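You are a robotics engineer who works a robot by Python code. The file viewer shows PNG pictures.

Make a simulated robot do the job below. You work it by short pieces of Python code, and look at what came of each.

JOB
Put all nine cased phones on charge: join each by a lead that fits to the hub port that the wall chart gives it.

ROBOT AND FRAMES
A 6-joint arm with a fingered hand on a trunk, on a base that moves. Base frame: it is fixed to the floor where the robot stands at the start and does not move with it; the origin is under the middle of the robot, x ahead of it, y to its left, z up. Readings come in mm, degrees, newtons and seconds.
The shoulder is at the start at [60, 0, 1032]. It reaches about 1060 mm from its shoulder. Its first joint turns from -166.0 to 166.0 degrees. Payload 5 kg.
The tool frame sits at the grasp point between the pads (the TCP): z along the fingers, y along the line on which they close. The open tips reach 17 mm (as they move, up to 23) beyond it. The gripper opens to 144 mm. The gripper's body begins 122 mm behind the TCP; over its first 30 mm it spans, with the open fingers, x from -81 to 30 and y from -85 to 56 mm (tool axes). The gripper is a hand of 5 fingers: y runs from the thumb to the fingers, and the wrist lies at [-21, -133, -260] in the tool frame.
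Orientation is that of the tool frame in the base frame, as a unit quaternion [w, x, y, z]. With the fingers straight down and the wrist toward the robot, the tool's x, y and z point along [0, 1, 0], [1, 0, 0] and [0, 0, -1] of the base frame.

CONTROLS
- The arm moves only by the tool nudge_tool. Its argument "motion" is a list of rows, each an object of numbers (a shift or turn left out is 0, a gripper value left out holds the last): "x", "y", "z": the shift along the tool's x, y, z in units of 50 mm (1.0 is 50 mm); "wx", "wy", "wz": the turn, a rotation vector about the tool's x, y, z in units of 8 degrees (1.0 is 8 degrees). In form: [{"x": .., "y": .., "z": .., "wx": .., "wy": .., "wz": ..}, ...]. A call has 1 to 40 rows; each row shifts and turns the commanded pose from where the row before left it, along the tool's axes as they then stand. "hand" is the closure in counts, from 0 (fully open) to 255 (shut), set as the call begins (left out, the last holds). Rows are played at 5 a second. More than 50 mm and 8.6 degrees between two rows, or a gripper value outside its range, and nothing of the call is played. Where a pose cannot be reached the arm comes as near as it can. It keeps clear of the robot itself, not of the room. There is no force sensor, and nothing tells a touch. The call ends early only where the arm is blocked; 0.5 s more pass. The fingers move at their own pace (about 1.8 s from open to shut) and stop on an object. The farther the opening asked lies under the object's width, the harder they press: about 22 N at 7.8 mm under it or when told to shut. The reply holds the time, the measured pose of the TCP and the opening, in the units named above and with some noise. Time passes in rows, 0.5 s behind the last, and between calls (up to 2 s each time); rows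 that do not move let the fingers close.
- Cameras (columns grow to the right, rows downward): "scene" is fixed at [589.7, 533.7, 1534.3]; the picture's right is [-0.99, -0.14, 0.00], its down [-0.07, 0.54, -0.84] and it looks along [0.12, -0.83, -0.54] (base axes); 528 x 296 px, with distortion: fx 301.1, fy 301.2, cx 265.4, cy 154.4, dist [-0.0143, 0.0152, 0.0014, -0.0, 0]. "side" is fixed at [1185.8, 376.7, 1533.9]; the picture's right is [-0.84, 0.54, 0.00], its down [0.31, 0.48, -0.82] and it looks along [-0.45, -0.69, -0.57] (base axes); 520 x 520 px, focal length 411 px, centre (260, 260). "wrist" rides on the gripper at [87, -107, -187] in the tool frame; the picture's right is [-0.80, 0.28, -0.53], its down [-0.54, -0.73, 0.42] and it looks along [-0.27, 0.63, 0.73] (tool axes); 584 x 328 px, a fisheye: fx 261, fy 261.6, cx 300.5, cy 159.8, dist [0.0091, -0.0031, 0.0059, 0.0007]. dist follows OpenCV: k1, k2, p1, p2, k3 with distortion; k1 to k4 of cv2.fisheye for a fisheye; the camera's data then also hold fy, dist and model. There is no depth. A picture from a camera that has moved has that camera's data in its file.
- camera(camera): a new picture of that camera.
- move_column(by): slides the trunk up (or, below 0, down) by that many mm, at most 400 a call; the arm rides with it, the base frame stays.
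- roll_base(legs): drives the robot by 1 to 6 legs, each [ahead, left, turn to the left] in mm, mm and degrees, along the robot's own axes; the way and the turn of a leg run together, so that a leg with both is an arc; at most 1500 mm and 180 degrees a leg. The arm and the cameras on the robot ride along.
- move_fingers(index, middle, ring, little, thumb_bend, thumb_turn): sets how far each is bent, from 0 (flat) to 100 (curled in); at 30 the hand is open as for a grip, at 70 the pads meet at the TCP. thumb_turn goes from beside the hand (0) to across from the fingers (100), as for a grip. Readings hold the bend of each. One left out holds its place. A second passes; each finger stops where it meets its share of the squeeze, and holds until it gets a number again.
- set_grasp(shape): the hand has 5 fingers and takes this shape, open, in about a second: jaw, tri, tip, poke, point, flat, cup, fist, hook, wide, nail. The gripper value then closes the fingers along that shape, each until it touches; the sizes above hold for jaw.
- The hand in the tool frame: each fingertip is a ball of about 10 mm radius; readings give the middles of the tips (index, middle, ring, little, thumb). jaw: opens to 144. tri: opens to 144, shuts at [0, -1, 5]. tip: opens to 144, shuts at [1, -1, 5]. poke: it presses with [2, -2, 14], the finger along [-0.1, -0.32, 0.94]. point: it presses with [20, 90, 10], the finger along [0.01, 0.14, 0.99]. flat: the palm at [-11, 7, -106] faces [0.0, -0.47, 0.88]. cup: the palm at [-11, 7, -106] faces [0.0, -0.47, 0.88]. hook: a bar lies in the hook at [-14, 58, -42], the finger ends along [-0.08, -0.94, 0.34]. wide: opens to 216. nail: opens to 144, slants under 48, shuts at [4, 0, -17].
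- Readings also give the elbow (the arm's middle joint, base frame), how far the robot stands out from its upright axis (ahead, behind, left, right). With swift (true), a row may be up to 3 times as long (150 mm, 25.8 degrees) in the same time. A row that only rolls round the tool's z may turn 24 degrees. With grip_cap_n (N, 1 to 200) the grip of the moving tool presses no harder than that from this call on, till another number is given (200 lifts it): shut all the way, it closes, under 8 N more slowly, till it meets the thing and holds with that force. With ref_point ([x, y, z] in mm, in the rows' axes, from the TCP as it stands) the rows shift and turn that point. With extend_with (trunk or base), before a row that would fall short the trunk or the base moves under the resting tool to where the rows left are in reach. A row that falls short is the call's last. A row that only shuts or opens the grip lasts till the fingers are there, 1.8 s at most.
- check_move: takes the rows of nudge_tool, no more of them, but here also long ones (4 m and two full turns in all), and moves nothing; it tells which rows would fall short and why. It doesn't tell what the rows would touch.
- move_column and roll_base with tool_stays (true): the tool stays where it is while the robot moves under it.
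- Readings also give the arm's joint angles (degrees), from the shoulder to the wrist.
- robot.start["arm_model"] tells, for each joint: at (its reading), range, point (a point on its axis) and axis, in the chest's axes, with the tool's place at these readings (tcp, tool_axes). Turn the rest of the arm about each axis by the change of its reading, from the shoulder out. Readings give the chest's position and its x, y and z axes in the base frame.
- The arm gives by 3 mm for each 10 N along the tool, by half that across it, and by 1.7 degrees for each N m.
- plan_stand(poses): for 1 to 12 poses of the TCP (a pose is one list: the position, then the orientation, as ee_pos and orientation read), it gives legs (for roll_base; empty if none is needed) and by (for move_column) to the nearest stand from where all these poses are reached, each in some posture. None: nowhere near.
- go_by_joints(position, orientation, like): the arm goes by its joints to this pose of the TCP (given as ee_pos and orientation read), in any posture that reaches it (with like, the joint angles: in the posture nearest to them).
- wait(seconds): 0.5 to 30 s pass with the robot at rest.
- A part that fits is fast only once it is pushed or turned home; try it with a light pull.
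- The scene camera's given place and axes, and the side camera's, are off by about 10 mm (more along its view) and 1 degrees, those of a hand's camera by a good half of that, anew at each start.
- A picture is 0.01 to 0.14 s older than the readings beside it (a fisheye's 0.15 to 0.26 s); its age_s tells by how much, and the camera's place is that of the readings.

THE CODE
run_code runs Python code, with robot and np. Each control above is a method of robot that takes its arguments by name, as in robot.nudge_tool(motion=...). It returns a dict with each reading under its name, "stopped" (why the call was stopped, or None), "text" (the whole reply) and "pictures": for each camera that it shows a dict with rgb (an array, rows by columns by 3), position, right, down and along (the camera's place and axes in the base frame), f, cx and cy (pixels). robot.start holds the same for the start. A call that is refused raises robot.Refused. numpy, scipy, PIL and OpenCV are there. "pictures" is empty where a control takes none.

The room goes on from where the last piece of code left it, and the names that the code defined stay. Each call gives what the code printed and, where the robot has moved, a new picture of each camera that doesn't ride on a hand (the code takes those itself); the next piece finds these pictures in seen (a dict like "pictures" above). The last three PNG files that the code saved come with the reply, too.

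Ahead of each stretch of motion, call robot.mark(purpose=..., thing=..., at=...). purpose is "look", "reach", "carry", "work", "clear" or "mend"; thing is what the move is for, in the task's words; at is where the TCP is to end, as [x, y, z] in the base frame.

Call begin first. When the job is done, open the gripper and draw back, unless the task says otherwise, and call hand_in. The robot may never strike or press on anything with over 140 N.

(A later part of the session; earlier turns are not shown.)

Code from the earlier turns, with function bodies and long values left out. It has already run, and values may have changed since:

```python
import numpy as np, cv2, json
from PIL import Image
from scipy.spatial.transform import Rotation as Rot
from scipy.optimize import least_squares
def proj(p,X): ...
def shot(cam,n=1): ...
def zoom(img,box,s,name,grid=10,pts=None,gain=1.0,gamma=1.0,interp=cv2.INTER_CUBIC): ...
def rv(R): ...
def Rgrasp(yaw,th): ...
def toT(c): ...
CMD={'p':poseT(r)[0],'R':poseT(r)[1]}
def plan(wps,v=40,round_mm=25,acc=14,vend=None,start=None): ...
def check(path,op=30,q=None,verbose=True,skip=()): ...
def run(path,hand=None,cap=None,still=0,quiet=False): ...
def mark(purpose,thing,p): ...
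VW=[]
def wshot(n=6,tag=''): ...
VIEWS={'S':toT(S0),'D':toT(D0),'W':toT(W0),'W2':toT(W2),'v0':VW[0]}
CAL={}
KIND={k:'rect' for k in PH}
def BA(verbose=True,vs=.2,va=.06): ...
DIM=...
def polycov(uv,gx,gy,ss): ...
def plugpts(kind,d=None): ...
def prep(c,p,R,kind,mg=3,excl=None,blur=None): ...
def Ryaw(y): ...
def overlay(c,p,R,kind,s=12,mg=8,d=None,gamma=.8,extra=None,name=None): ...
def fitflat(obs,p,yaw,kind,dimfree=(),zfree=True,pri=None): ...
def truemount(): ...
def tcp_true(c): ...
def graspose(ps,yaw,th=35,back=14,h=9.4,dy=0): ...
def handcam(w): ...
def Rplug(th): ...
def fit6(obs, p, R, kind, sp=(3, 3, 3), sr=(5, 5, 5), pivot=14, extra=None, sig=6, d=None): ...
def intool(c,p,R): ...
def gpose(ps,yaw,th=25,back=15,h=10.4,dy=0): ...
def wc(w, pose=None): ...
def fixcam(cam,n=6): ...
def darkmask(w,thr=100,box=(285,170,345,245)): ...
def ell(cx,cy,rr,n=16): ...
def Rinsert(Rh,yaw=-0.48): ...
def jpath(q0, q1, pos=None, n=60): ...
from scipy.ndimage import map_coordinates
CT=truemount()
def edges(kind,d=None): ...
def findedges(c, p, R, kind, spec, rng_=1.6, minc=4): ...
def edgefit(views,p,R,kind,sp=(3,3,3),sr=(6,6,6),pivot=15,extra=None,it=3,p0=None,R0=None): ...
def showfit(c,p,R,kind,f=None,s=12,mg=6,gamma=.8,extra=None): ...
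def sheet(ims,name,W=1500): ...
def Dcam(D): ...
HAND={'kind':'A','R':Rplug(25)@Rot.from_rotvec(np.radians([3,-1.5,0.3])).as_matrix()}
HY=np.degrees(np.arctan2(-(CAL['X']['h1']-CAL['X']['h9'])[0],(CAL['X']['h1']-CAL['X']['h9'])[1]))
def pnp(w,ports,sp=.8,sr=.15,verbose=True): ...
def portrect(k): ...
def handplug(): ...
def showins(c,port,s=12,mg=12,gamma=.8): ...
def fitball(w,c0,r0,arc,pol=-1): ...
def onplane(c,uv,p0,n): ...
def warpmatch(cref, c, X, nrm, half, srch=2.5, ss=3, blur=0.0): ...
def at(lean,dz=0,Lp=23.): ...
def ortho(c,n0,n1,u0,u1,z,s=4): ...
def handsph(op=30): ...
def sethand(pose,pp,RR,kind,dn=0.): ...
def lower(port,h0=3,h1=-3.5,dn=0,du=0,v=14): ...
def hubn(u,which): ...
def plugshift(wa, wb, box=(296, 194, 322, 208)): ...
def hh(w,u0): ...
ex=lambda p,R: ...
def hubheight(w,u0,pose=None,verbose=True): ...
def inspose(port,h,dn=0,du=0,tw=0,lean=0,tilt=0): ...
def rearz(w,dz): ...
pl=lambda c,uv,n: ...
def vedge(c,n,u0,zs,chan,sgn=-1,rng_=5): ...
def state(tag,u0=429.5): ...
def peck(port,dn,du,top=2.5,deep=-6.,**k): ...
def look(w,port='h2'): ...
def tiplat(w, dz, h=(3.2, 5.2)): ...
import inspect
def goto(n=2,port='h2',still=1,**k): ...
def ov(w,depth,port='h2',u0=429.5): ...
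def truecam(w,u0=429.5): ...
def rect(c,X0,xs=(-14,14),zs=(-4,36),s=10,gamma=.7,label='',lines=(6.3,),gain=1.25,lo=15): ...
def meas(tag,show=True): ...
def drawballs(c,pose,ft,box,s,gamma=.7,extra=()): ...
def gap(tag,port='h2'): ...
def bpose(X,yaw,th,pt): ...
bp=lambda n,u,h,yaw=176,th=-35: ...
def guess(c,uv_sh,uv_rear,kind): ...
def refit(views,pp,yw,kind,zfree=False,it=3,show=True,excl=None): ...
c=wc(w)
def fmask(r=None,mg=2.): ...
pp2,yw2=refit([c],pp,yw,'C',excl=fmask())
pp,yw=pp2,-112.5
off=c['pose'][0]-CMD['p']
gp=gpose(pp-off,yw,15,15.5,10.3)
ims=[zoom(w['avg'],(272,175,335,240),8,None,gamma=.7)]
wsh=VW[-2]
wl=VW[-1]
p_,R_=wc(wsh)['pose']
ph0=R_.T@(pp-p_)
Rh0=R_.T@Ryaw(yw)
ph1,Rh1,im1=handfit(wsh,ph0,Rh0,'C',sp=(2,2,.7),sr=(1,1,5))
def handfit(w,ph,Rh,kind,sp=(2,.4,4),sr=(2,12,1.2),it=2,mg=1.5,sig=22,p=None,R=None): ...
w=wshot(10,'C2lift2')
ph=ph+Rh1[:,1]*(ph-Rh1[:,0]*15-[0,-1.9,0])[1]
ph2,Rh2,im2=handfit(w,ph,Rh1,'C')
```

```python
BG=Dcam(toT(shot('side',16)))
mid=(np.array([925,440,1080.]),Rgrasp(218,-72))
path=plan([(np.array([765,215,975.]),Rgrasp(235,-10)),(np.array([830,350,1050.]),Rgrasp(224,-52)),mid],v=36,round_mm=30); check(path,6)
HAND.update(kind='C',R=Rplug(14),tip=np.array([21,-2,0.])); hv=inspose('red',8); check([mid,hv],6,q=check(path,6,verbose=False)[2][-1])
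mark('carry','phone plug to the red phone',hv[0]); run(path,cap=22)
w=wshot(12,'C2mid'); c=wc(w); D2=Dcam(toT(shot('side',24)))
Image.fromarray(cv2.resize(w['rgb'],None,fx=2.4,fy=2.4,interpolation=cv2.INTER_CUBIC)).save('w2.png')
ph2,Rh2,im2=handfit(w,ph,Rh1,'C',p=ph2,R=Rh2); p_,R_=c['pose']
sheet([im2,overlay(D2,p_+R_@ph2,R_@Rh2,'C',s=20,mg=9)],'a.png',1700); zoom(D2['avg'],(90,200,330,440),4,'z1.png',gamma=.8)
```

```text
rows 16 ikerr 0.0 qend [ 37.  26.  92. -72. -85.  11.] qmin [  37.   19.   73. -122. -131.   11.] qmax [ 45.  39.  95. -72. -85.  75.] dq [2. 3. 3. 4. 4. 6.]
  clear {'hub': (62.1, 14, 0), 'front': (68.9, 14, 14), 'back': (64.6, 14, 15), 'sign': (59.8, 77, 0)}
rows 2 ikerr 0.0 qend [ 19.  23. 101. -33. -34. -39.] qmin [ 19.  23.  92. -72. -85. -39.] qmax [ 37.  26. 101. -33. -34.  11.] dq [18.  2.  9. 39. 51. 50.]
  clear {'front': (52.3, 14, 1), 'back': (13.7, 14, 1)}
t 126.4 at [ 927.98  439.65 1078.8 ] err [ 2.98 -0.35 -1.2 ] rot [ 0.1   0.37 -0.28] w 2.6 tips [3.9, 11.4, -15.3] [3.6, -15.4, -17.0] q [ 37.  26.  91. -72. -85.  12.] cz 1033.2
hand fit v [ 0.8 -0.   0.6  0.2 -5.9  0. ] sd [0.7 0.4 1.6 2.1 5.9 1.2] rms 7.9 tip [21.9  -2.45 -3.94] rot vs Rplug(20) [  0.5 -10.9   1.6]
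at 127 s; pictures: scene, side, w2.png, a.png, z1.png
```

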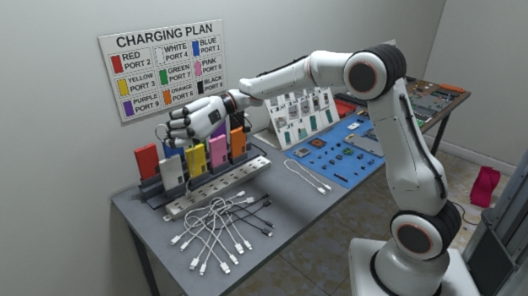

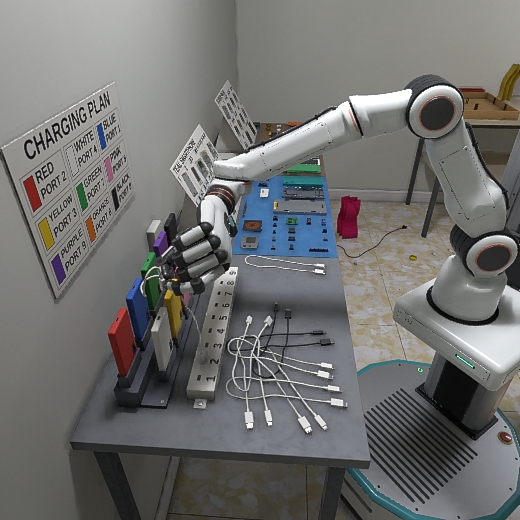

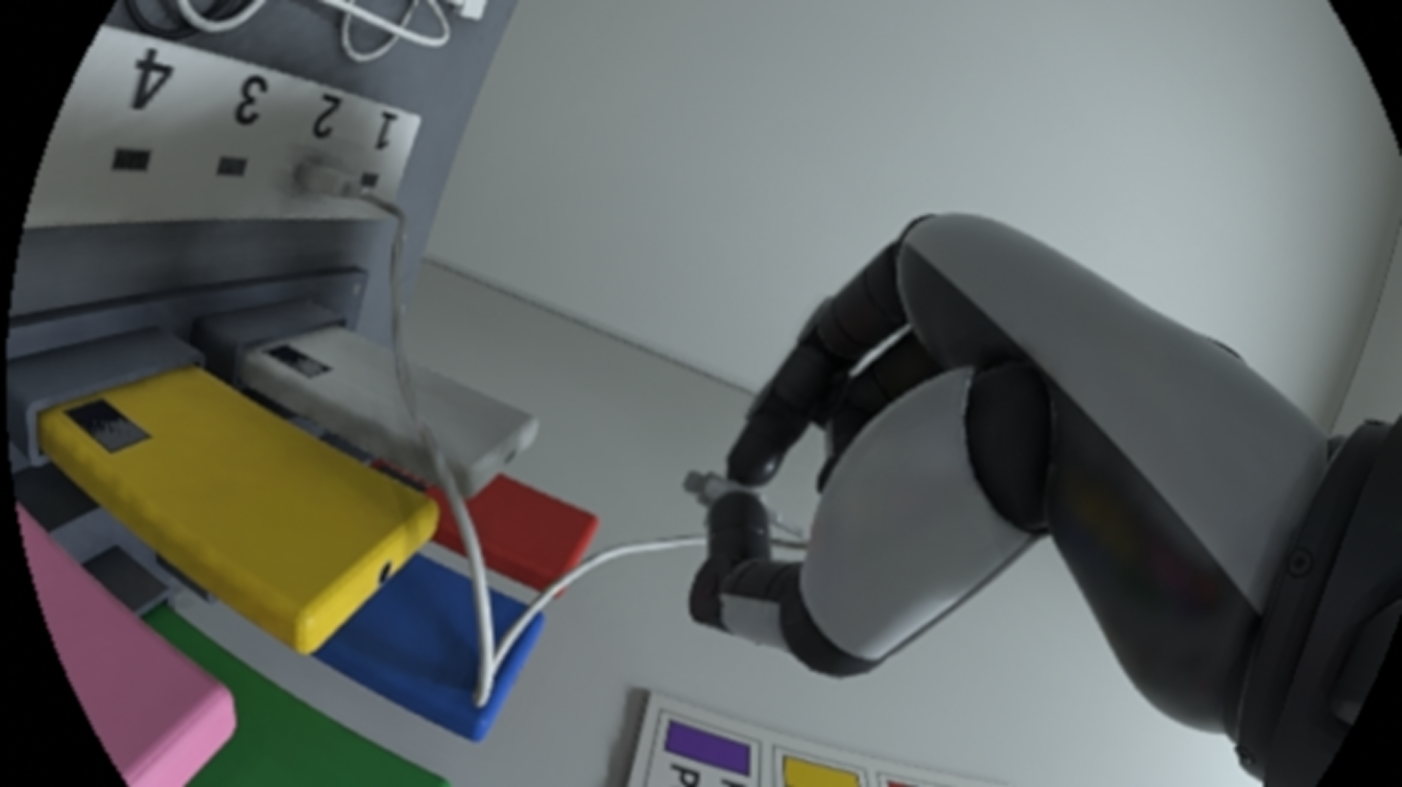

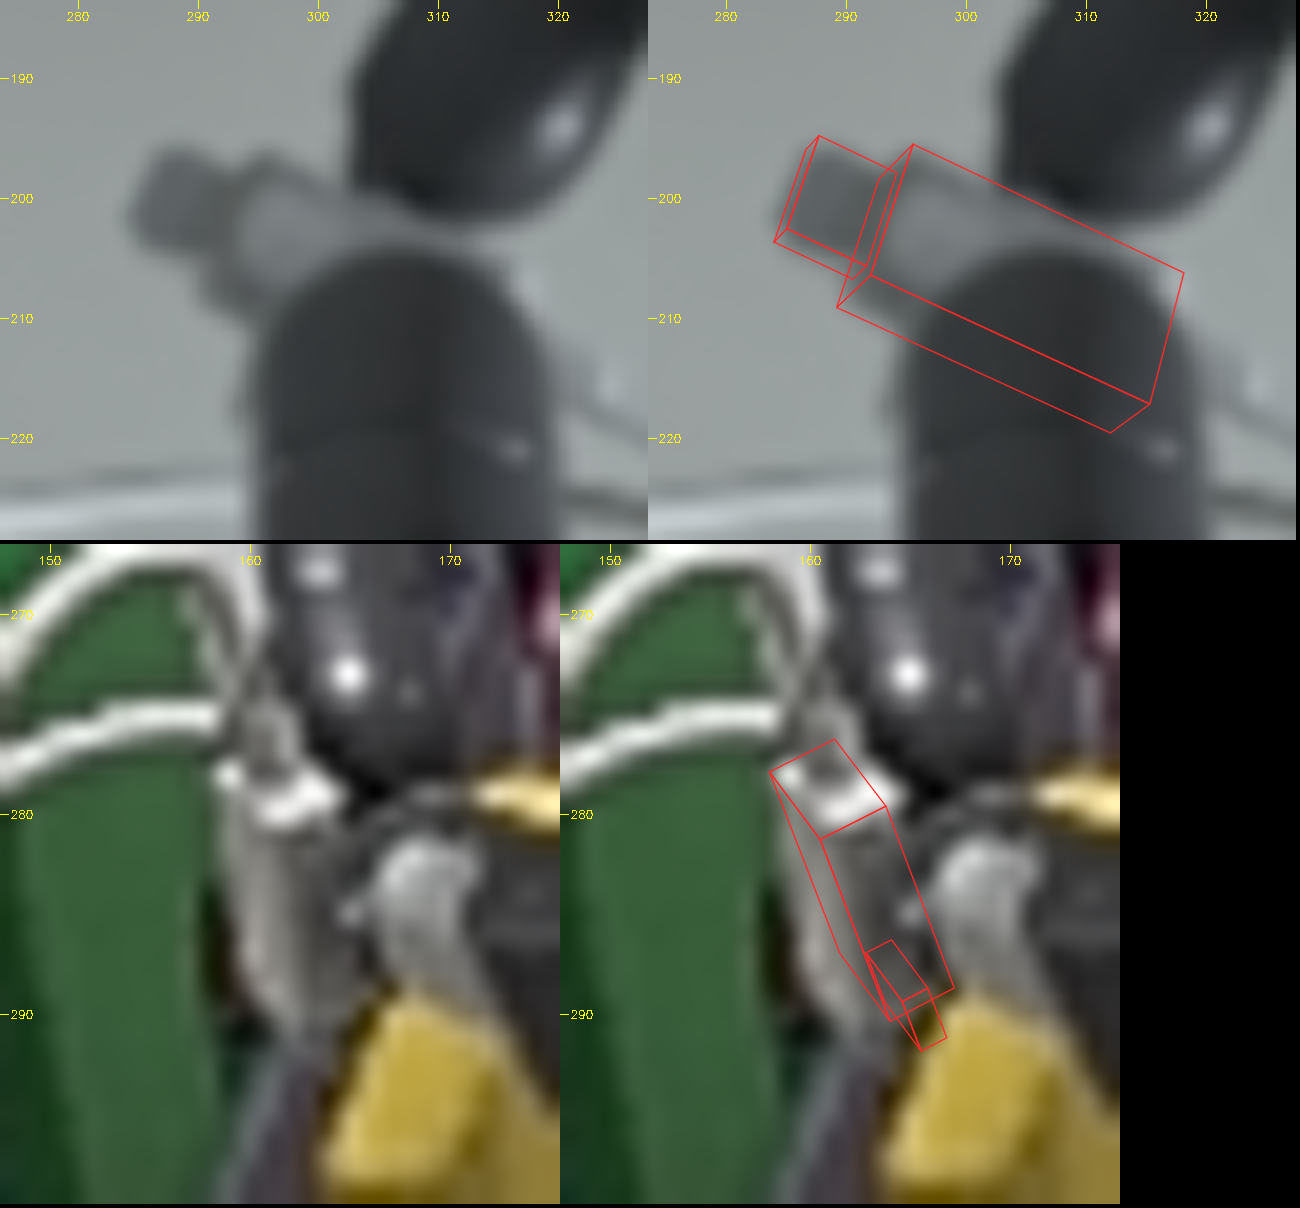

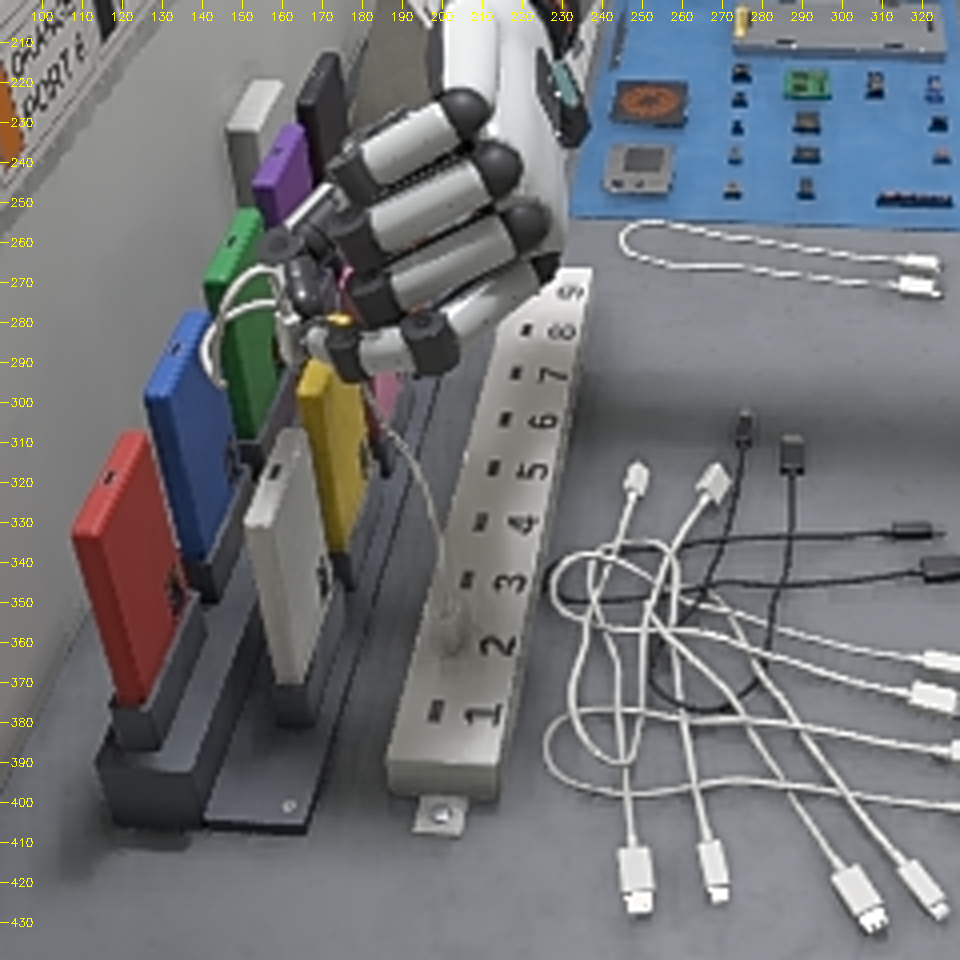

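```python
print(KIND)
c=pnp(w,['h3','h4','yellow']); p_,R_=c['pose']
Rh=Rplug(20); ph=np.array([-0.5,-1.9,-6.5])+Rh[:,0]*16
spW=[('mTF',.15,.9,-1),('mBN',.1,.9,-1),('mTE',.15,.85,-1),('bTF',.75,.95,-1),('bBN',.78,.95,-1)]
spS=[('bBN',.15,.85,1)]
def ycon(y0,sg=.5): return lambda pp,RR:np.array([((R_.T@(pp-RR[:,0]*15.5-p_))[1]-y0)/sg])
pp,RR,info,F=edgefit([(c,spW,.25),(D2,spS,.3)],p_+R_@ph,R_@Rh,'C',sp=(3,3,3),sr=(2,12,5),extra=ycon(-2))
print(info); sheet([showfit(c,pp,RR,'C',F[0],s=14,mg=7),showfit(D2,pp,RR,'C',F[1],s=24,mg=6)],'a.png',1700)
print('tip',R_.T@(pp+RR[:,0]*6.5-p_),np.degrees(rv(Rplug(20).T@R_.T@RR)))
```

```text
{'red': 'rect', 'white': 'rect', 'blue': 'rect', 'yellow': 'round', 'green': 'rect', 'pink': 'rect', 'purple': 'round', 'orange': 'rect', 'black': 'rect', 'h1': 'hub', 'h2': 'hub', 'h3': 'hub', 'h4': 'hub', 'h5': 'hub', 'h6': 'hub', 'h7': 'hub', 'h8': 'hub', 'h9': 'hub'}
pnp-cmd [ 1.36 -0.24  0.5 ] [-0.01  0.28 -0.13] read-cmd [ 2.17 -0.15 -0.67] sd [0.35 0.36 0.25] {'h3': ([-0.06, -0.02], 1), 'h4': ([0.07, -0.0], 2), 'yellow': ([-0.0, 0.02], 20)}
{'v': array([-0.03, -1.97, -2.32, 11.46,  1.88, -7.05]), 'sd': array([0.12, 0.44, 0.45, 2.46, 2.25, 1.86]), 'res': [{'mTF': (5, -0.12), 'mBN': (5, -0.09), 'mTE': (5, 0.0), 'bTF': (5, -0.07), 'bBN': (4, -0.22)}, {'bBN': (7, 0.03)}]}
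tip [19.33  2.62  4.21] [11.46  1.88 -7.05]
at 127 s; pictures: a.png
```

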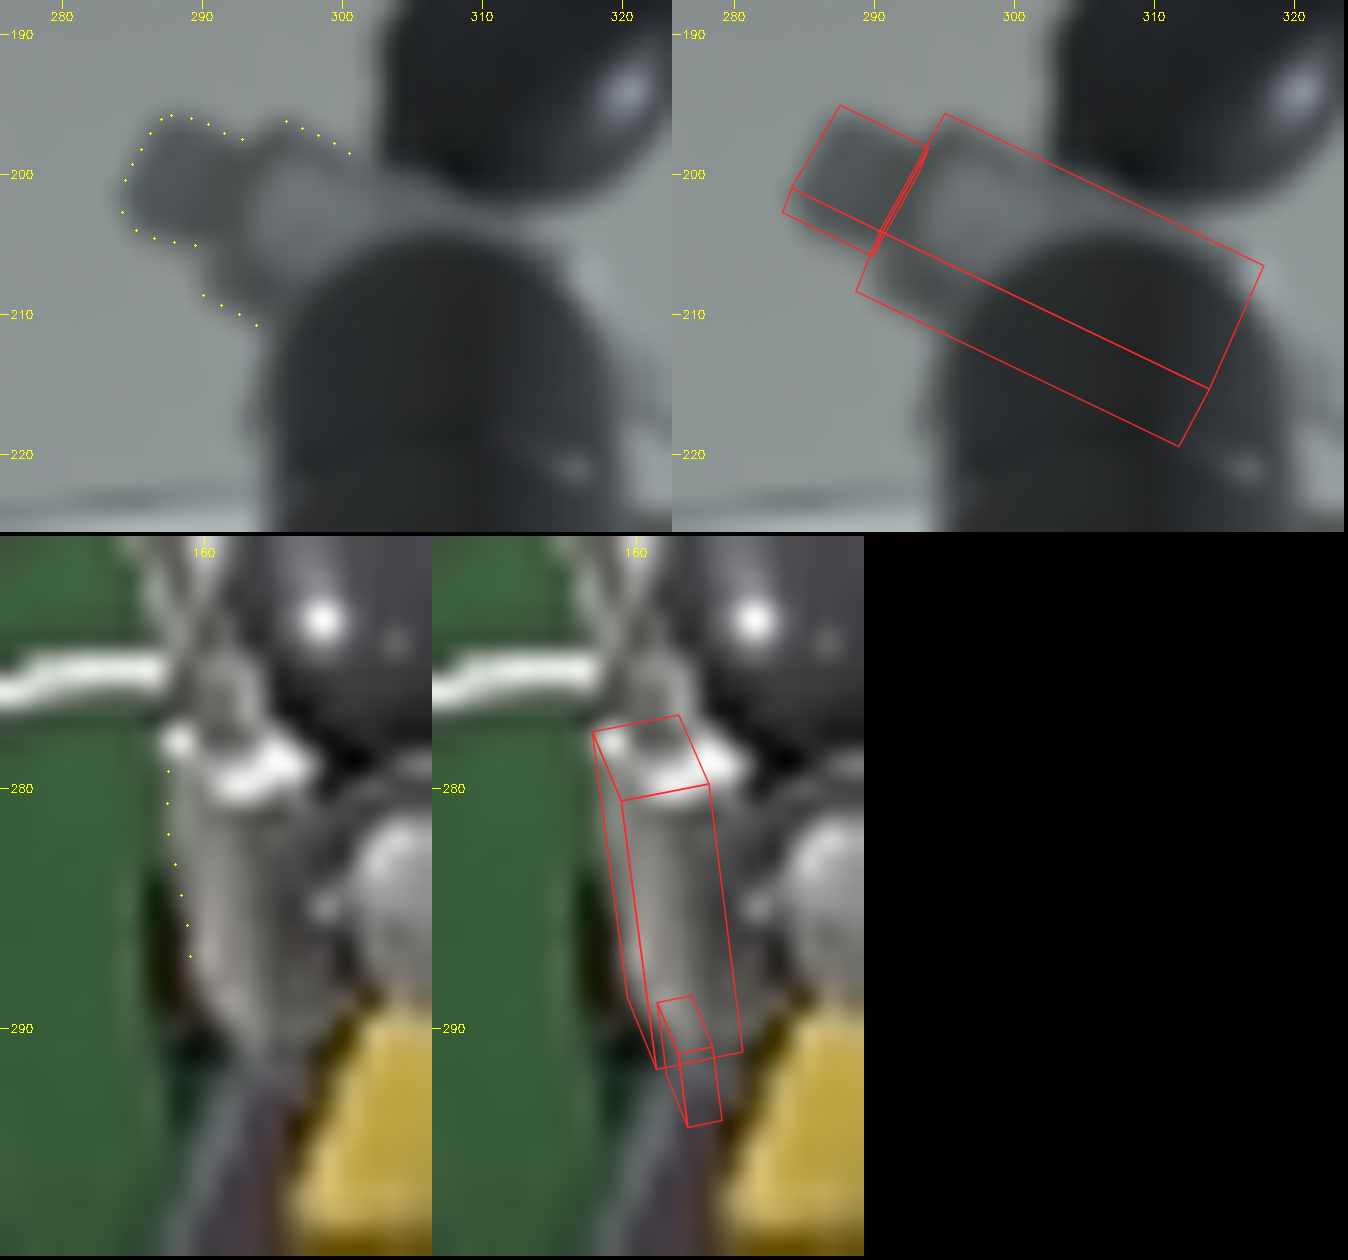

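```python
RAD={'A':(1.3,.3),'C':(1.5,1.25),'B':(4.,2.7)}
def sil(kind,o):
    # outline edges of the plug seen from o (plug frame): b body, m metal, r relief; N/F toward/away from the thumb, T/B top/bottom; E tip end, R rear end, S shoulder stubs
    d=DIM[kind]; v=o[1:]/np.linalg.norm(o[1:]); E={}
    for nm,x0,x1,a,b,r in(('b',-d['L'],0,d['W']/2,d['H']/2,RAD[kind][0]),('m',0,d['l'],d['w']/2,d['h']/2,RAD[kind][1]),('r',-d['L']-d['rl'],-d['L'],d['rd']/2,d['rd']/2,d['rd']/2)):
        r=min(r,a,b)
        for sg in(1,-1):
            m=sg*np.array([-v[1],v[0]]); s=np.sign(m)*[a-r,b-r]+r*m; e=np.array([[x0,*s],[x1,*s]])
            E[nm+('N' if m[0]>0 else 'F')]=e; E[nm+('T' if m[1]>0 else 'B')]=e
        for key,x,far in(('E',x1,o[0]>x1),('R',x0,o[0]<x0)):
            z=b*np.sign(o[2])*(-1 if far else 1); hw=max(a-r,.8); E[nm+key]=np.array([[x,-hw,z],[x,hw,z]]) if r<a-.1 else np.array([[x,*(r*v*(-1 if far else 1)+s_*np.array([-v[1],v[0]]))] for s_ in(-1,1)])
    return E
def fedges(c,p,R,kind,spec,rng_,minc=3):
    E=sil(kind,R.T@(c['position']-p)); A=c['avg']; uv=proj(c,plugpts(kind)@R.T+p); x0,y0=np.maximum(uv.min(0).astype(int)-10,0); x1,y1=uv.max(0).astype(int)+11; A=A[y0:y1,x0:x1]; out=[]
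    from scipy.ndimage import spline_filter
    G=[spline_filter(A[...,k].astype(float),3,mode='nearest') for k in range(3)]
    for nm,t0,t1,pol in spec:
        a,b=E[nm]; ua,ub=proj(c,np.array([a,b])@R.T+p); n=max(int(np.hypot(*(ub-ua))*(t1-t0)/1.2)+1,2); tg=(ub-ua)/np.hypot(*(ub-ua)); nr=np.array([-tg[1],tg[0]])
        mid=proj(c,p+R@[{'b':-12,'m':2,'r':-27}[nm[0]],0,0])[0]
        if nr@(mid-(ua+ub)/2)<0: nr=-nr
        for t in np.linspace(t0,t1,n):
            X=a*(1-t)+b*t; u0=proj(c,R@X+p)[0]; s=np.arange(-rng_,rng_+.01,.05)
            pr=lambda off:np.array([np.mean([map_coordinates(g,(u0[None]-[x0,y0]+(s+off)[:,None]*nr+k*tg).T[::-1],order=3,mode='nearest',prefilter=False) for k in(-.5,.5)],0) for g in G])
            dg=pr(.5)-pr(-.5); gr=np.sqrt((dg**2).mean(0)) if pol==0 else dg.mean(0)*pol
            pk=[i for i in range(1,len(s)-1) if gr[i]>=gr[i-1] and gr[i]>gr[i+1] and gr[i]>minc]
            if pk:
                i=max(pk,key=lambda i:gr[i]*np.exp(-.5*(s[i]/(rng_*.8))**2)); out.append((X,u0+s[i]*nr,nr,gr[i],nm))
    return out
def silfit(views,p0,R0,kind,sp=(3,3,3),sr=(2,12,5),pivot=15,extra=None,it=3,start=None,rng0=2.0):
    pv=np.array([-pivot,0,0.]); sp=np.array(sp,float); sr=np.array(sr,float); p,R=start or (p0,R0); nv=len(views)
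    def un(v):
        R2=R0@Rot.from_rotvec(np.radians(v[3:6])).as_matrix(); return p0+R0@pv+R0@v[:3]-R2@pv,R2
    v=np.zeros(6+nv); rob=lambda r:np.sign(r)*np.sqrt(2*(np.sqrt(1+r*r)-1))
    for k in range(it):
        F=[fedges(c,p,R,kind,spec,rng0 if k==0 else 1.3) for c,spec,sg in views]
        def raw(v):
            pp,R2=un(v); return [((proj(c,np.array([x[0] for x in f])@R2.T+pp)-np.array([x[1] for x in f]))*np.array([x[2] for x in f])).sum(1)-v[6+i] if f else np.zeros(0) for i,((c,spec,sg),f) in enumerate(zip(views,F))]
        def res(v):
            r=[rob(x/vw[2]) for x,vw in zip(raw(v),views)]+[v[:3]/sp,v[3:6]/sr,v[6:]/.15]
            if extra: r.append(extra(*un(v)))
            return np.concatenate(r)
        so=least_squares(res,v+1e-3); v=so.x; p,R=un(v)
    info=dict(v=v.round(2),sd=np.sqrt(np.diag(np.linalg.inv(so.jac.T@so.jac))).round(2)); rs=[]
    for x,f in zip(raw(v),F):
        d={}
        for a,b in zip(x,f): d.setdefault(b[4],[]).append(a)
        rs.append({a:(len(b),round(float(np.mean(b)),2)) for a,b in d.items()})
    info['res']=rs; return p,R,info,F
Rh=Rplug(20)@Rot.from_rotvec(np.radians([0,0,-4])).as_matrix(); ph=np.array([0,-1.,-5.5])+Rh[:,0]*16
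spW=[('mF',.2,.85,-1),('mN',.2,.85,-1),('mE',.1,.9,-1),('bF',.72,.92,-1),('bN',.78,.92,-1)]
spS=[('bB',.1,.85,0)]
pp,RR,info,F=silfit([(c,spW,.25),(D2,spS,.3)],p_+R_@ph,R_@Rh,'C',extra=ycon(-2,1.5))
print(info); sheet([showfit(c,pp,RR,'C',F[0],s=14,mg=7),showfit(D2,pp,RR,'C',F[1],s=24,mg=6)],'a.png',1700)
print('tip',R_.T@(pp+RR[:,0]*6.5-p_),'pinch',R_.T@(pp-RR[:,0]*16-p_),np.degrees(rv(Rplug(20).T@R_.T@RR)))
```

```text
{'v': array([-0.94, -0.55, -0.7 , -0.38,  1.9 , -2.4 ,  0.16,  0.04]), 'sd': array([0.13, 0.41, 0.47, 1.9 , 2.34, 1.64, 0.07, 0.15]), 'res': [{'mF': (4, -0.07), 'mN': (4, -0.01), 'mE': (4, -0.0), 'bF': (5, 0.1), 'bN': (3, 0.1)}, {'bB': (7, 0.03)}]}
tip [19.61  1.95  3.14] pinch [-1.14 -0.56 -5.2 ] [-0.32  1.92 -6.4 ]
at 127 s; pictures: a.png
```

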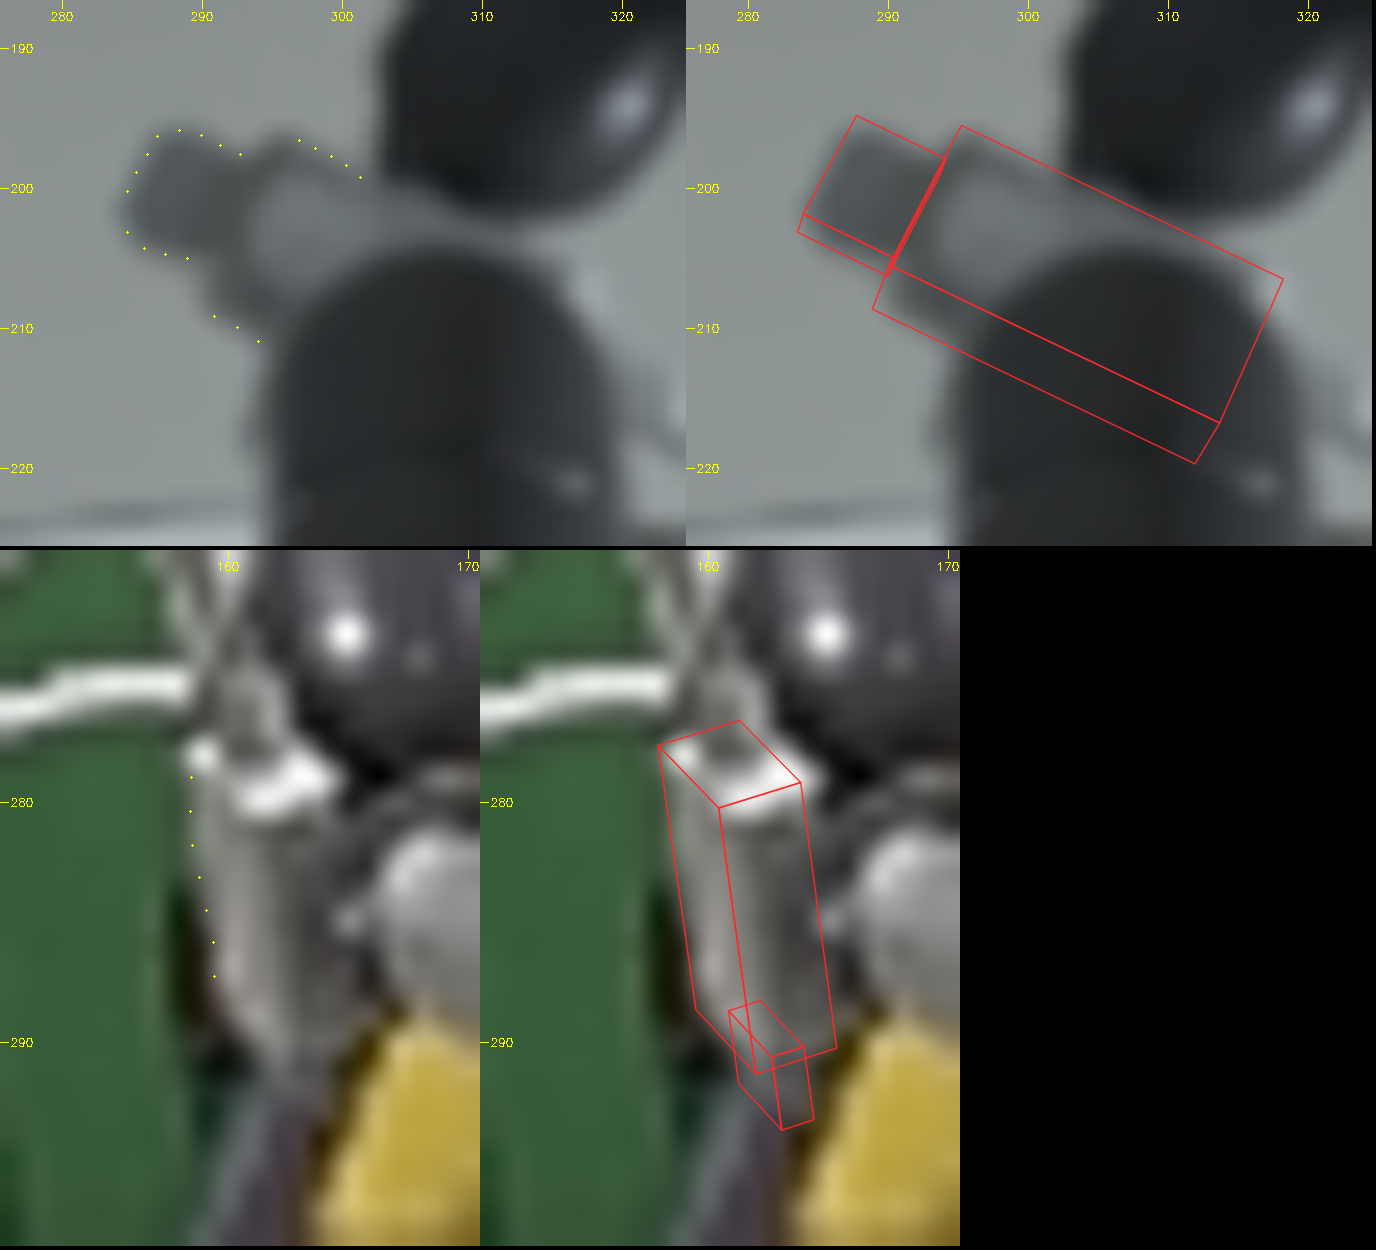

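```python
RH=R_.T@RR; tip=R_.T@(pp+RR[:,0]*6.5-p_); losT=tip-CT['position']; losT/=np.linalg.norm(losT)
HAND.update(kind='C',R=RH,tip=tip-.4*losT); print(HAND)
print(VIEWS.keys(), CAL.keys()); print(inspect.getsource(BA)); print({k:v.round(1) for k,v in CAL['X'].items() if k[0]!='h'})
PHN=['red','white','blue','yellow','green','pink','purple','orange','black']
ims=[]
for nm in PHN:
    X=CAL['X'][nm]; best=None
    for i in(0,1,2,3):
        cc=wc(VW[i]); d=X-cc['position']; uv=proj(cc,X[None])[0]
        if 25<uv[0]<560 and 50<uv[1]<280:
            im,nn,uu=ortho(cc,X[0]-16,X[0]+16,X[1]-50,X[1]+50,X[2],4); im=im.copy(); cv2.drawMarker(im,(200,64),(0,255,255),cv2.MARKER_CROSS,5,1); cv2.putText(im,'%s %d'%(nm,i),(3,12),0,.4,(255,255,0),1); ims.append(im)
sheet(ims,'a.png',1650)
```

```text
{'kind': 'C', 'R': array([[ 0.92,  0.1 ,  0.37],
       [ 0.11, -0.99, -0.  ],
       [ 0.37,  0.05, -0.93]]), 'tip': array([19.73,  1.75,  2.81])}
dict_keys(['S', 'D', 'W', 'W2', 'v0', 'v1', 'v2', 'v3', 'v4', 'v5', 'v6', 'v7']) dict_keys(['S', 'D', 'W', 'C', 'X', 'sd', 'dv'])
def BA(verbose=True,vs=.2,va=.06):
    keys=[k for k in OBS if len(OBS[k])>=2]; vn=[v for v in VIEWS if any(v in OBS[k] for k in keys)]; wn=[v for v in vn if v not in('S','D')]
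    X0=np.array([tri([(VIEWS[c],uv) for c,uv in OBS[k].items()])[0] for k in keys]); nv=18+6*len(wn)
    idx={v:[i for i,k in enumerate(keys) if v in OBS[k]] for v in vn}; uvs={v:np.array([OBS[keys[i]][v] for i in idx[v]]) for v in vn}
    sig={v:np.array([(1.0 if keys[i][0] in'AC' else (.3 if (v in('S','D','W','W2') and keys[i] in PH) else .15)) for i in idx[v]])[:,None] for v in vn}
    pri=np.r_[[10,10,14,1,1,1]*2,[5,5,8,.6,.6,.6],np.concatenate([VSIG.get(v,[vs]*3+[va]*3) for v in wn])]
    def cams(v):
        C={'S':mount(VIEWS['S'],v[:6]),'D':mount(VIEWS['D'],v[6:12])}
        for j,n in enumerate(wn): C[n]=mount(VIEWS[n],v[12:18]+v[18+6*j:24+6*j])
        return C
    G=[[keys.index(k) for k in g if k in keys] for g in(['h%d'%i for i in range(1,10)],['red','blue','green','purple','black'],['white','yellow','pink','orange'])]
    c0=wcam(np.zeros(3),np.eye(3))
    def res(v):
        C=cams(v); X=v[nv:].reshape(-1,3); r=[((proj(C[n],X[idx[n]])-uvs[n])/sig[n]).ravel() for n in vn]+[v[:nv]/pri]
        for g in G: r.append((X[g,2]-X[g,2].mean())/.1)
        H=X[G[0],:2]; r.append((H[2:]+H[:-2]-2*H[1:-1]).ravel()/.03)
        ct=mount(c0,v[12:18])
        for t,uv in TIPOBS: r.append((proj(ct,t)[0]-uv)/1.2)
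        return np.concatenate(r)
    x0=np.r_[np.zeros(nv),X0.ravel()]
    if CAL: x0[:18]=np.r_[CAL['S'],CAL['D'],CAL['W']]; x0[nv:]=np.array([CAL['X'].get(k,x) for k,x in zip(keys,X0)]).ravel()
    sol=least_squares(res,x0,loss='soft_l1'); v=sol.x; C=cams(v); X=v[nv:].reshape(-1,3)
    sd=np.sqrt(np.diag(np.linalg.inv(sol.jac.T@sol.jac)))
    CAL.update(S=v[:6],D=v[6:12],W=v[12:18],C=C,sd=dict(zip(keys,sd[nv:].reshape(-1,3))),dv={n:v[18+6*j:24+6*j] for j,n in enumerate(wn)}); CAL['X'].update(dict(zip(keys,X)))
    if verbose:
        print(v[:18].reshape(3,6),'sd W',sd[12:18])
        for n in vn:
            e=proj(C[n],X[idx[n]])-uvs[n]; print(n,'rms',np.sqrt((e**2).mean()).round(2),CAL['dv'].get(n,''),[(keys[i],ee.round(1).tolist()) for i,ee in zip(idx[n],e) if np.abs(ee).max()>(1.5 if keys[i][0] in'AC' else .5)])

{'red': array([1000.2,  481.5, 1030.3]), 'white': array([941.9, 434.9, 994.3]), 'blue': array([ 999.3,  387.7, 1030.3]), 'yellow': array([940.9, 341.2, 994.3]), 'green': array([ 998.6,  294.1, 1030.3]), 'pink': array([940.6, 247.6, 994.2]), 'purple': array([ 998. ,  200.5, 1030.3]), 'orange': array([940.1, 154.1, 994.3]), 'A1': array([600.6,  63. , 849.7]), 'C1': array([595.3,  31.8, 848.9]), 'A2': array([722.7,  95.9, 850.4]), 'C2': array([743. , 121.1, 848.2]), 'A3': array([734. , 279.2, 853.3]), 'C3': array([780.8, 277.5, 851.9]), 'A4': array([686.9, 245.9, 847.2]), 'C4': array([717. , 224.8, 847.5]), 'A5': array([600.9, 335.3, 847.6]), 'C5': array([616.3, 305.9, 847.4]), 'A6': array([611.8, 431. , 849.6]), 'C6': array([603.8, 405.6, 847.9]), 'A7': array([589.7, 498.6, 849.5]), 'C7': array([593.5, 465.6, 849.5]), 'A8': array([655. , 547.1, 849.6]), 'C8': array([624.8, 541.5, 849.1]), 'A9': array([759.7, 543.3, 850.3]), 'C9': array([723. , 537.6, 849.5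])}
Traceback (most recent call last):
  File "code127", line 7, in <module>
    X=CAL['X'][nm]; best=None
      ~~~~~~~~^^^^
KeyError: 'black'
at 127 s; pictures: none, as the robot has not moved
```

```python
CAL['X']['black']=np.array([997.3,106.9,1030.3])
ims=[]
for nm in PHN:
    X=CAL['X'][nm]
    for i in(0,1,2,3):
        cc=wc(VW[i]); d=X-cc['position']; uv=proj(cc,X[None])[0]
        if 25<uv[0]<560 and 50<uv[1]<280:
            im,nn,uu=ortho(cc,X[0]-16,X[0]+16,X[1]-50,X[1]+50,X[2],5); im=(255*(im/255)**.7).astype(np.uint8); cv2.drawMarker(im,(250,80),(0,255,255),cv2.MARKER_CROSS,5,1); cv2.putText(im,'%s %d'%(nm,i),(3,12),0,.4,(255,255,0),1); ims.append(im)
sheet(ims,'a.png',1550)
```

```text
at 127 s; pictures: a.png
```

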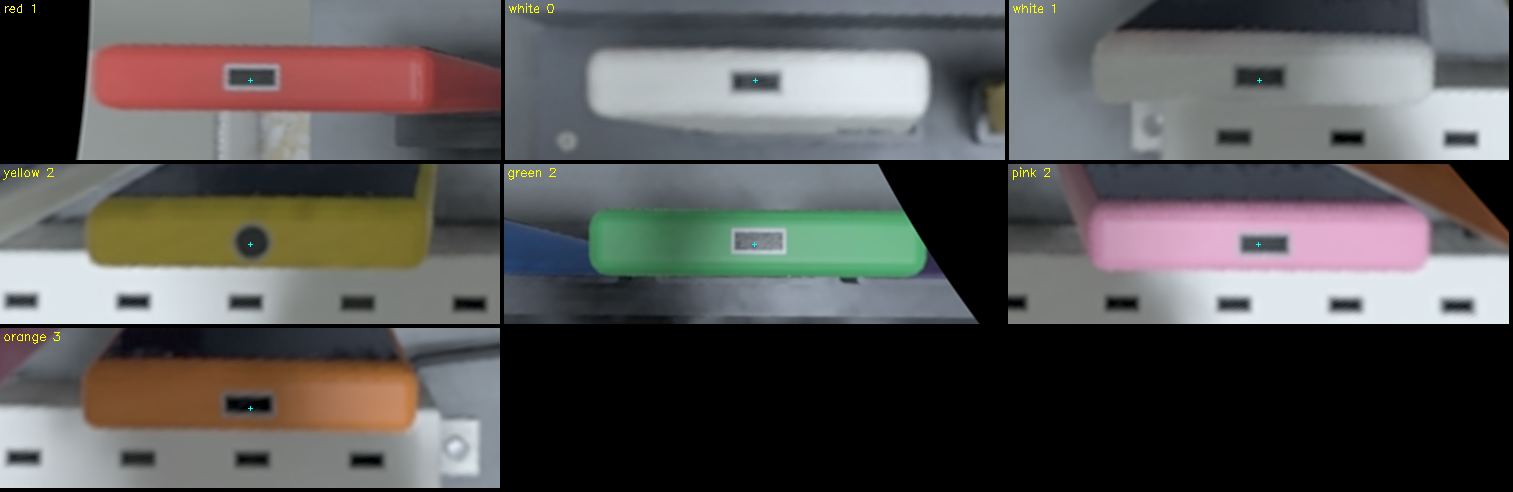

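```python
hv=inspose('red',7); hv0=inspose('red',24,dn=-6)
path=plan([hv0,hv],v=36,round_mm=10,vend=5); check(path,6)
run(path)
w=wshot(16,'redhover'); c=wc(w); D2=Dcam(toT(shot('side',16)))
Image.fromarray(cv2.resize(w['rgb'],None,fx=2.4,fy=2.4,interpolation=cv2.INTER_CUBIC)).save('w2.png')
sheet([showins(c,'red'),showins(D2,'red',s=20,mg=9)],'a.png',1700); print(c['position'])
```

```text
rows 9 ikerr 0.0 qend [ 19.  22.  95. -67. -20. -12.] qmin [ 18.  19.  93. -74. -81. -12.] qmax [ 37.  25.  98. -67. -20.  10.] dq [ 3.  2.  2.  4. 11.  5.]
  clear {'front': (57.9, 14, 8), 'back': (15.6, 0, 8)}
t 128.8 at [1007.94  479.93 1057.3 ] err [ 3.03 -1.9   0.6 ] rot [-0.01 -0.09 -0.23] w 3.3 tips [3.9, 11.4, -15.3] [3.6, -15.4, -17.0] q [ 19.  23.  95. -67. -20. -12.] cz 1032.5
Traceback (most recent call last):
  File "code129", line 6, in <module>
    sheet([showins(c,'red'),showins(D2,'red',s=20,mg=9)],'a.png',1700); print(c['position'])
                            ~~~~~~~^^^^^^^^^^^^^^^^^^^^
  File "code49", line 8, in showins
    p,R=c['pose']; ph,Rh=handplug(); return overlay(c,p+R@ph,R@Rh,HAND['kind'],s=s,mg=mg,extra=[portrect(port)],gamma=gamma)
        ~^^^^^^^^
KeyError: 'pose'
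at 129 s; pictures: scene, side, w2.png
```

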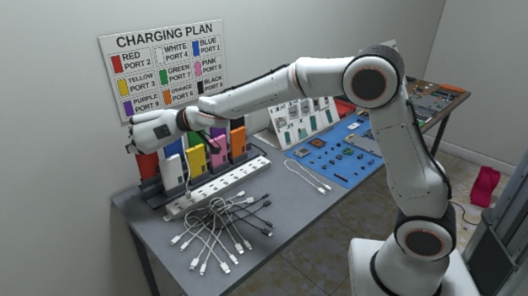

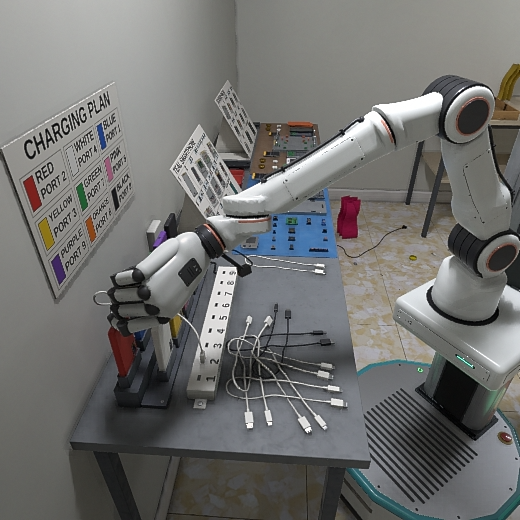

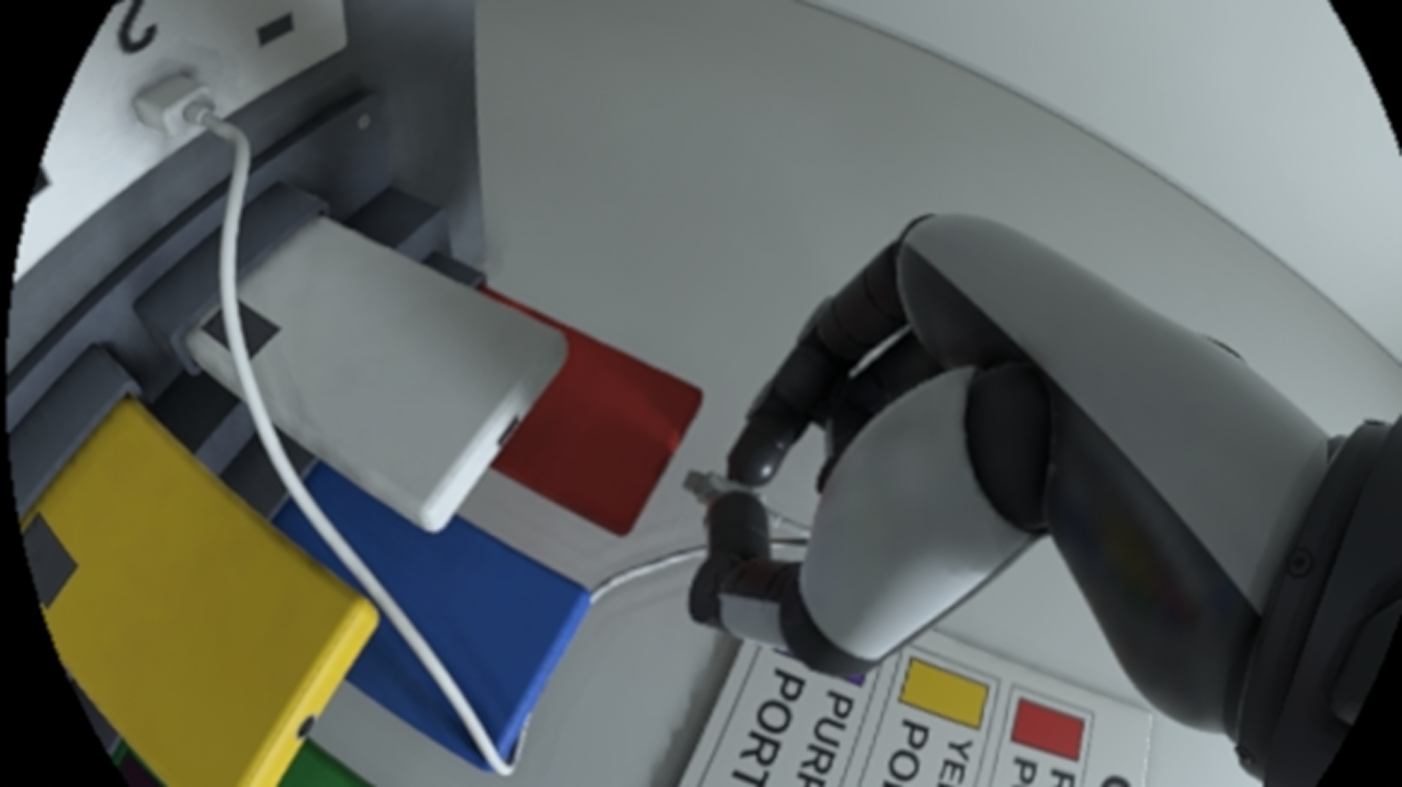

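```python
from scipy.ndimage import spline_filter
PW,PT,PRR=68.,13.5,3.
def phsil(c,nm):
    X=CAL['X'][nm]; Rh=Ryaw(HY); o=Rh.T@(c['position']-X); out={}
    for sg,key in((1,'L'),(-1,'R')):
        v=-o[:2]/np.linalg.norm(o[:2])
        for it in range(2):
            m=sg*np.array([-v[1],v[0]]); s=np.sign(m)*[PT/2-PRR,PW/2-PRR]+PRR*m; v=s-o[:2]; v/=np.linalg.norm(v)
        out[key]=(X+Rh@[*s,-32],X+Rh@[*s,-7],Rh@[*m,0])
    v=np.array([-o[0],-o[2]]); v/=np.linalg.norm(v); m=np.array([-v[1],v[0]]); m*=np.sign(m[1]); r=1.5; s=np.array([np.sign(m[0])*(PT/2-r),-r])+r*m
    out['T']=(X+Rh@[s[0],27,s[1]],X+Rh@[s[0],-27,s[1]],Rh@[m[0],0,m[1]]); return out
def linemeas(c,G,a,b,nrm,n=8,rng_=2.5,minc=6):
    out=[]
    for t in np.linspace(0,1,n):
        X=a*(1-t)+b*t; u0,u1,u2=proj(c,np.array([X,X+(b-a)*.02,X+nrm]))
        if not(6<u0[0]<G[0].shape[1]-6 and 6<u0[1]<G[0].shape[0]-6): continue
        tg=(u1-u0)/np.hypot(*(u1-u0)); nr=np.array([-tg[1],tg[0]]); sc=nr@(u2-u0); nr*=np.sign(sc); s=np.arange(-rng_,rng_+.01,.05)
        pr=lambda off:np.array([np.mean([map_coordinates(g,(u0[None]+(s+off)[:,None]*nr+k*tg).T[::-1],order=3,mode='nearest',prefilter=False) for k in(-1,0,1)],0) for g in G])
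        gr=np.sqrt(((pr(.6)-pr(-.6))**2).mean(0)); i=gr.argmax()
        if 0<i<len(s)-1 and gr[i]>minc: out.append((X,u0+s[i]*nr,nr,s[i]/abs(sc)))
    return out
def spl(c): return [spline_filter(c['avg'][...,k].astype(float),3,mode='nearest') for k in range(3)]
c=pnp(w,['h1','white','yellow']); G=spl(c)
for nm in('red','white','blue','yellow'):
    print(nm,{k:np.round([x[3] for x in linemeas(c,G,*e)],1).tolist() for k,e in phsil(c,nm).items()})
wm=[v for v in VW if v['tag']=='C2mid'][0]; cm=pnp(wm,['h3','h4','yellow']); Gm=spl(cm)
for nm in('red','white','blue','yellow'):
    print(nm,{k:np.round([x[3] for x in linemeas(cm,Gm,*e)],1).tolist() for k,e in phsil(cm,nm).items()})
D2['pose']=c['pose']
sheet([showins(c,'red'),showins(D2,'red',s=20,mg=9),rect(c,CAL['X']['red'],xs=(-42,42),zs=(-25,40),s=8,lines=(4.2,32),gain=1.4)],'a.png',1700); print(c['position'])
```

```text
pnp-cmd [ 1.77 -1.46  0.9 ] [0.16 0.16 0.03] read-cmd [ 2.48 -1.55 -0.28] sd [0.43 0.12 0.3 ] {'h1': ([-0.06, -0.03], 2), 'white': ([0.11, 0.35], 15), 'yellow': ([-0.03, -0.09], 17)}
red {'L': [0.9, 0.8, 0.8, 0.9, 1.0, 1.0, 0.9, 0.8], 'R': [-0.2, -0.2, -0.2, -0.2, -0.2, -0.1, -0.2, -0.1], 'T': [-1.3, -1.4, -1.2, -1.3, -1.3, -1.4, -1.2, -1.3]}
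white {'L': [1.1, 1.0, 1.1, 1.3, 1.3, 1.2, 1.0, 1.1], 'R': [0.6, 0.7, 0.7, 0.6, 0.6, 0.6, 0.7, 0.7], 'T': [-1.0, -1.0, -1.0, -0.6, -1.0, -1.1, -1.1, -1.0]}
blue {'L': [0.7, 0.7, 0.7, 0.8, 0.7, 0.9, 0.8, 0.9], 'R': [0.4, 0.5, 0.4, 0.5, 0.4, 0.5, 0.4, 0.4], 'T': [-1.0, -0.8, -1.0, -1.3, -1.0, -1.4, 0.1, 1.8]}
yellow {'L': [1.1, 1.0, 1.1, 0.8, 1.0, 1.1, 0.9, 0.8], 'R': [0.6, 0.6, 0.8], 'T': [-0.8, -0.7, -0.8, -0.8, -0.7, -0.8]}
pnp-cmd [ 1.36 -0.24  0.5 ] [-0.01  0.28 -0.13] read-cmd [ 2.17 -0.15 -0.67] sd [0.35 0.36 0.25] {'h3': ([-0.06, -0.02], 1), 'h4': ([0.07, -0.0], 2), 'yellow': ([-0.0, 0.02], 20)}
red {'L': [0.5, 0.3, 0.5, 0.4, 0.6, 0.4, 0.5, 0.5], 'R': [-0.3, -0.3, -0.3, -0.3, -0.4, -0.4, -0.3, -0.3], 'T': [-1.6, -1.4, -1.3, 2.6, 0.3, -2.1, -2.5]}
white {'L': [0.6, 0.4, 0.4, 0.4, 0.5, 0.5, 0.5, 0.5], 'R': [1.4, 1.6, 1.4, 1.5, 1.7, 0.0, -0.0], 'T': [-1.0, -1.8, -1.3, -0.7, -0.9, -0.9, -0.9]}
blue {'L': [0.2, 2.3, 0.2, 0.3, 0.2, 0.3, -1.8], 'R': [0.3, 0.3, 0.4, 0.3, 0.4, 0.3, 0.4, 0.3], 'T': [-0.8, -0.8, -0.6, -0.6, -0.6, -0.8, -0.7, -0.8]}
yellow {'L': [0.4, 0.3, 0.3, 0.5, 0.6, 0.5, 0.5, 0.7], 'R': [0.5, 0.7, 0.7, 0.7, 0.7, 0.7, 0.6, 0.6], 'T': [-0.9, -0.8, -0.7, -1.5, -0.7, -0.8, -0.8, -0.8]}
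[ 793.49  365.44 1056.27]
at 129 s; pictures: a.png
```

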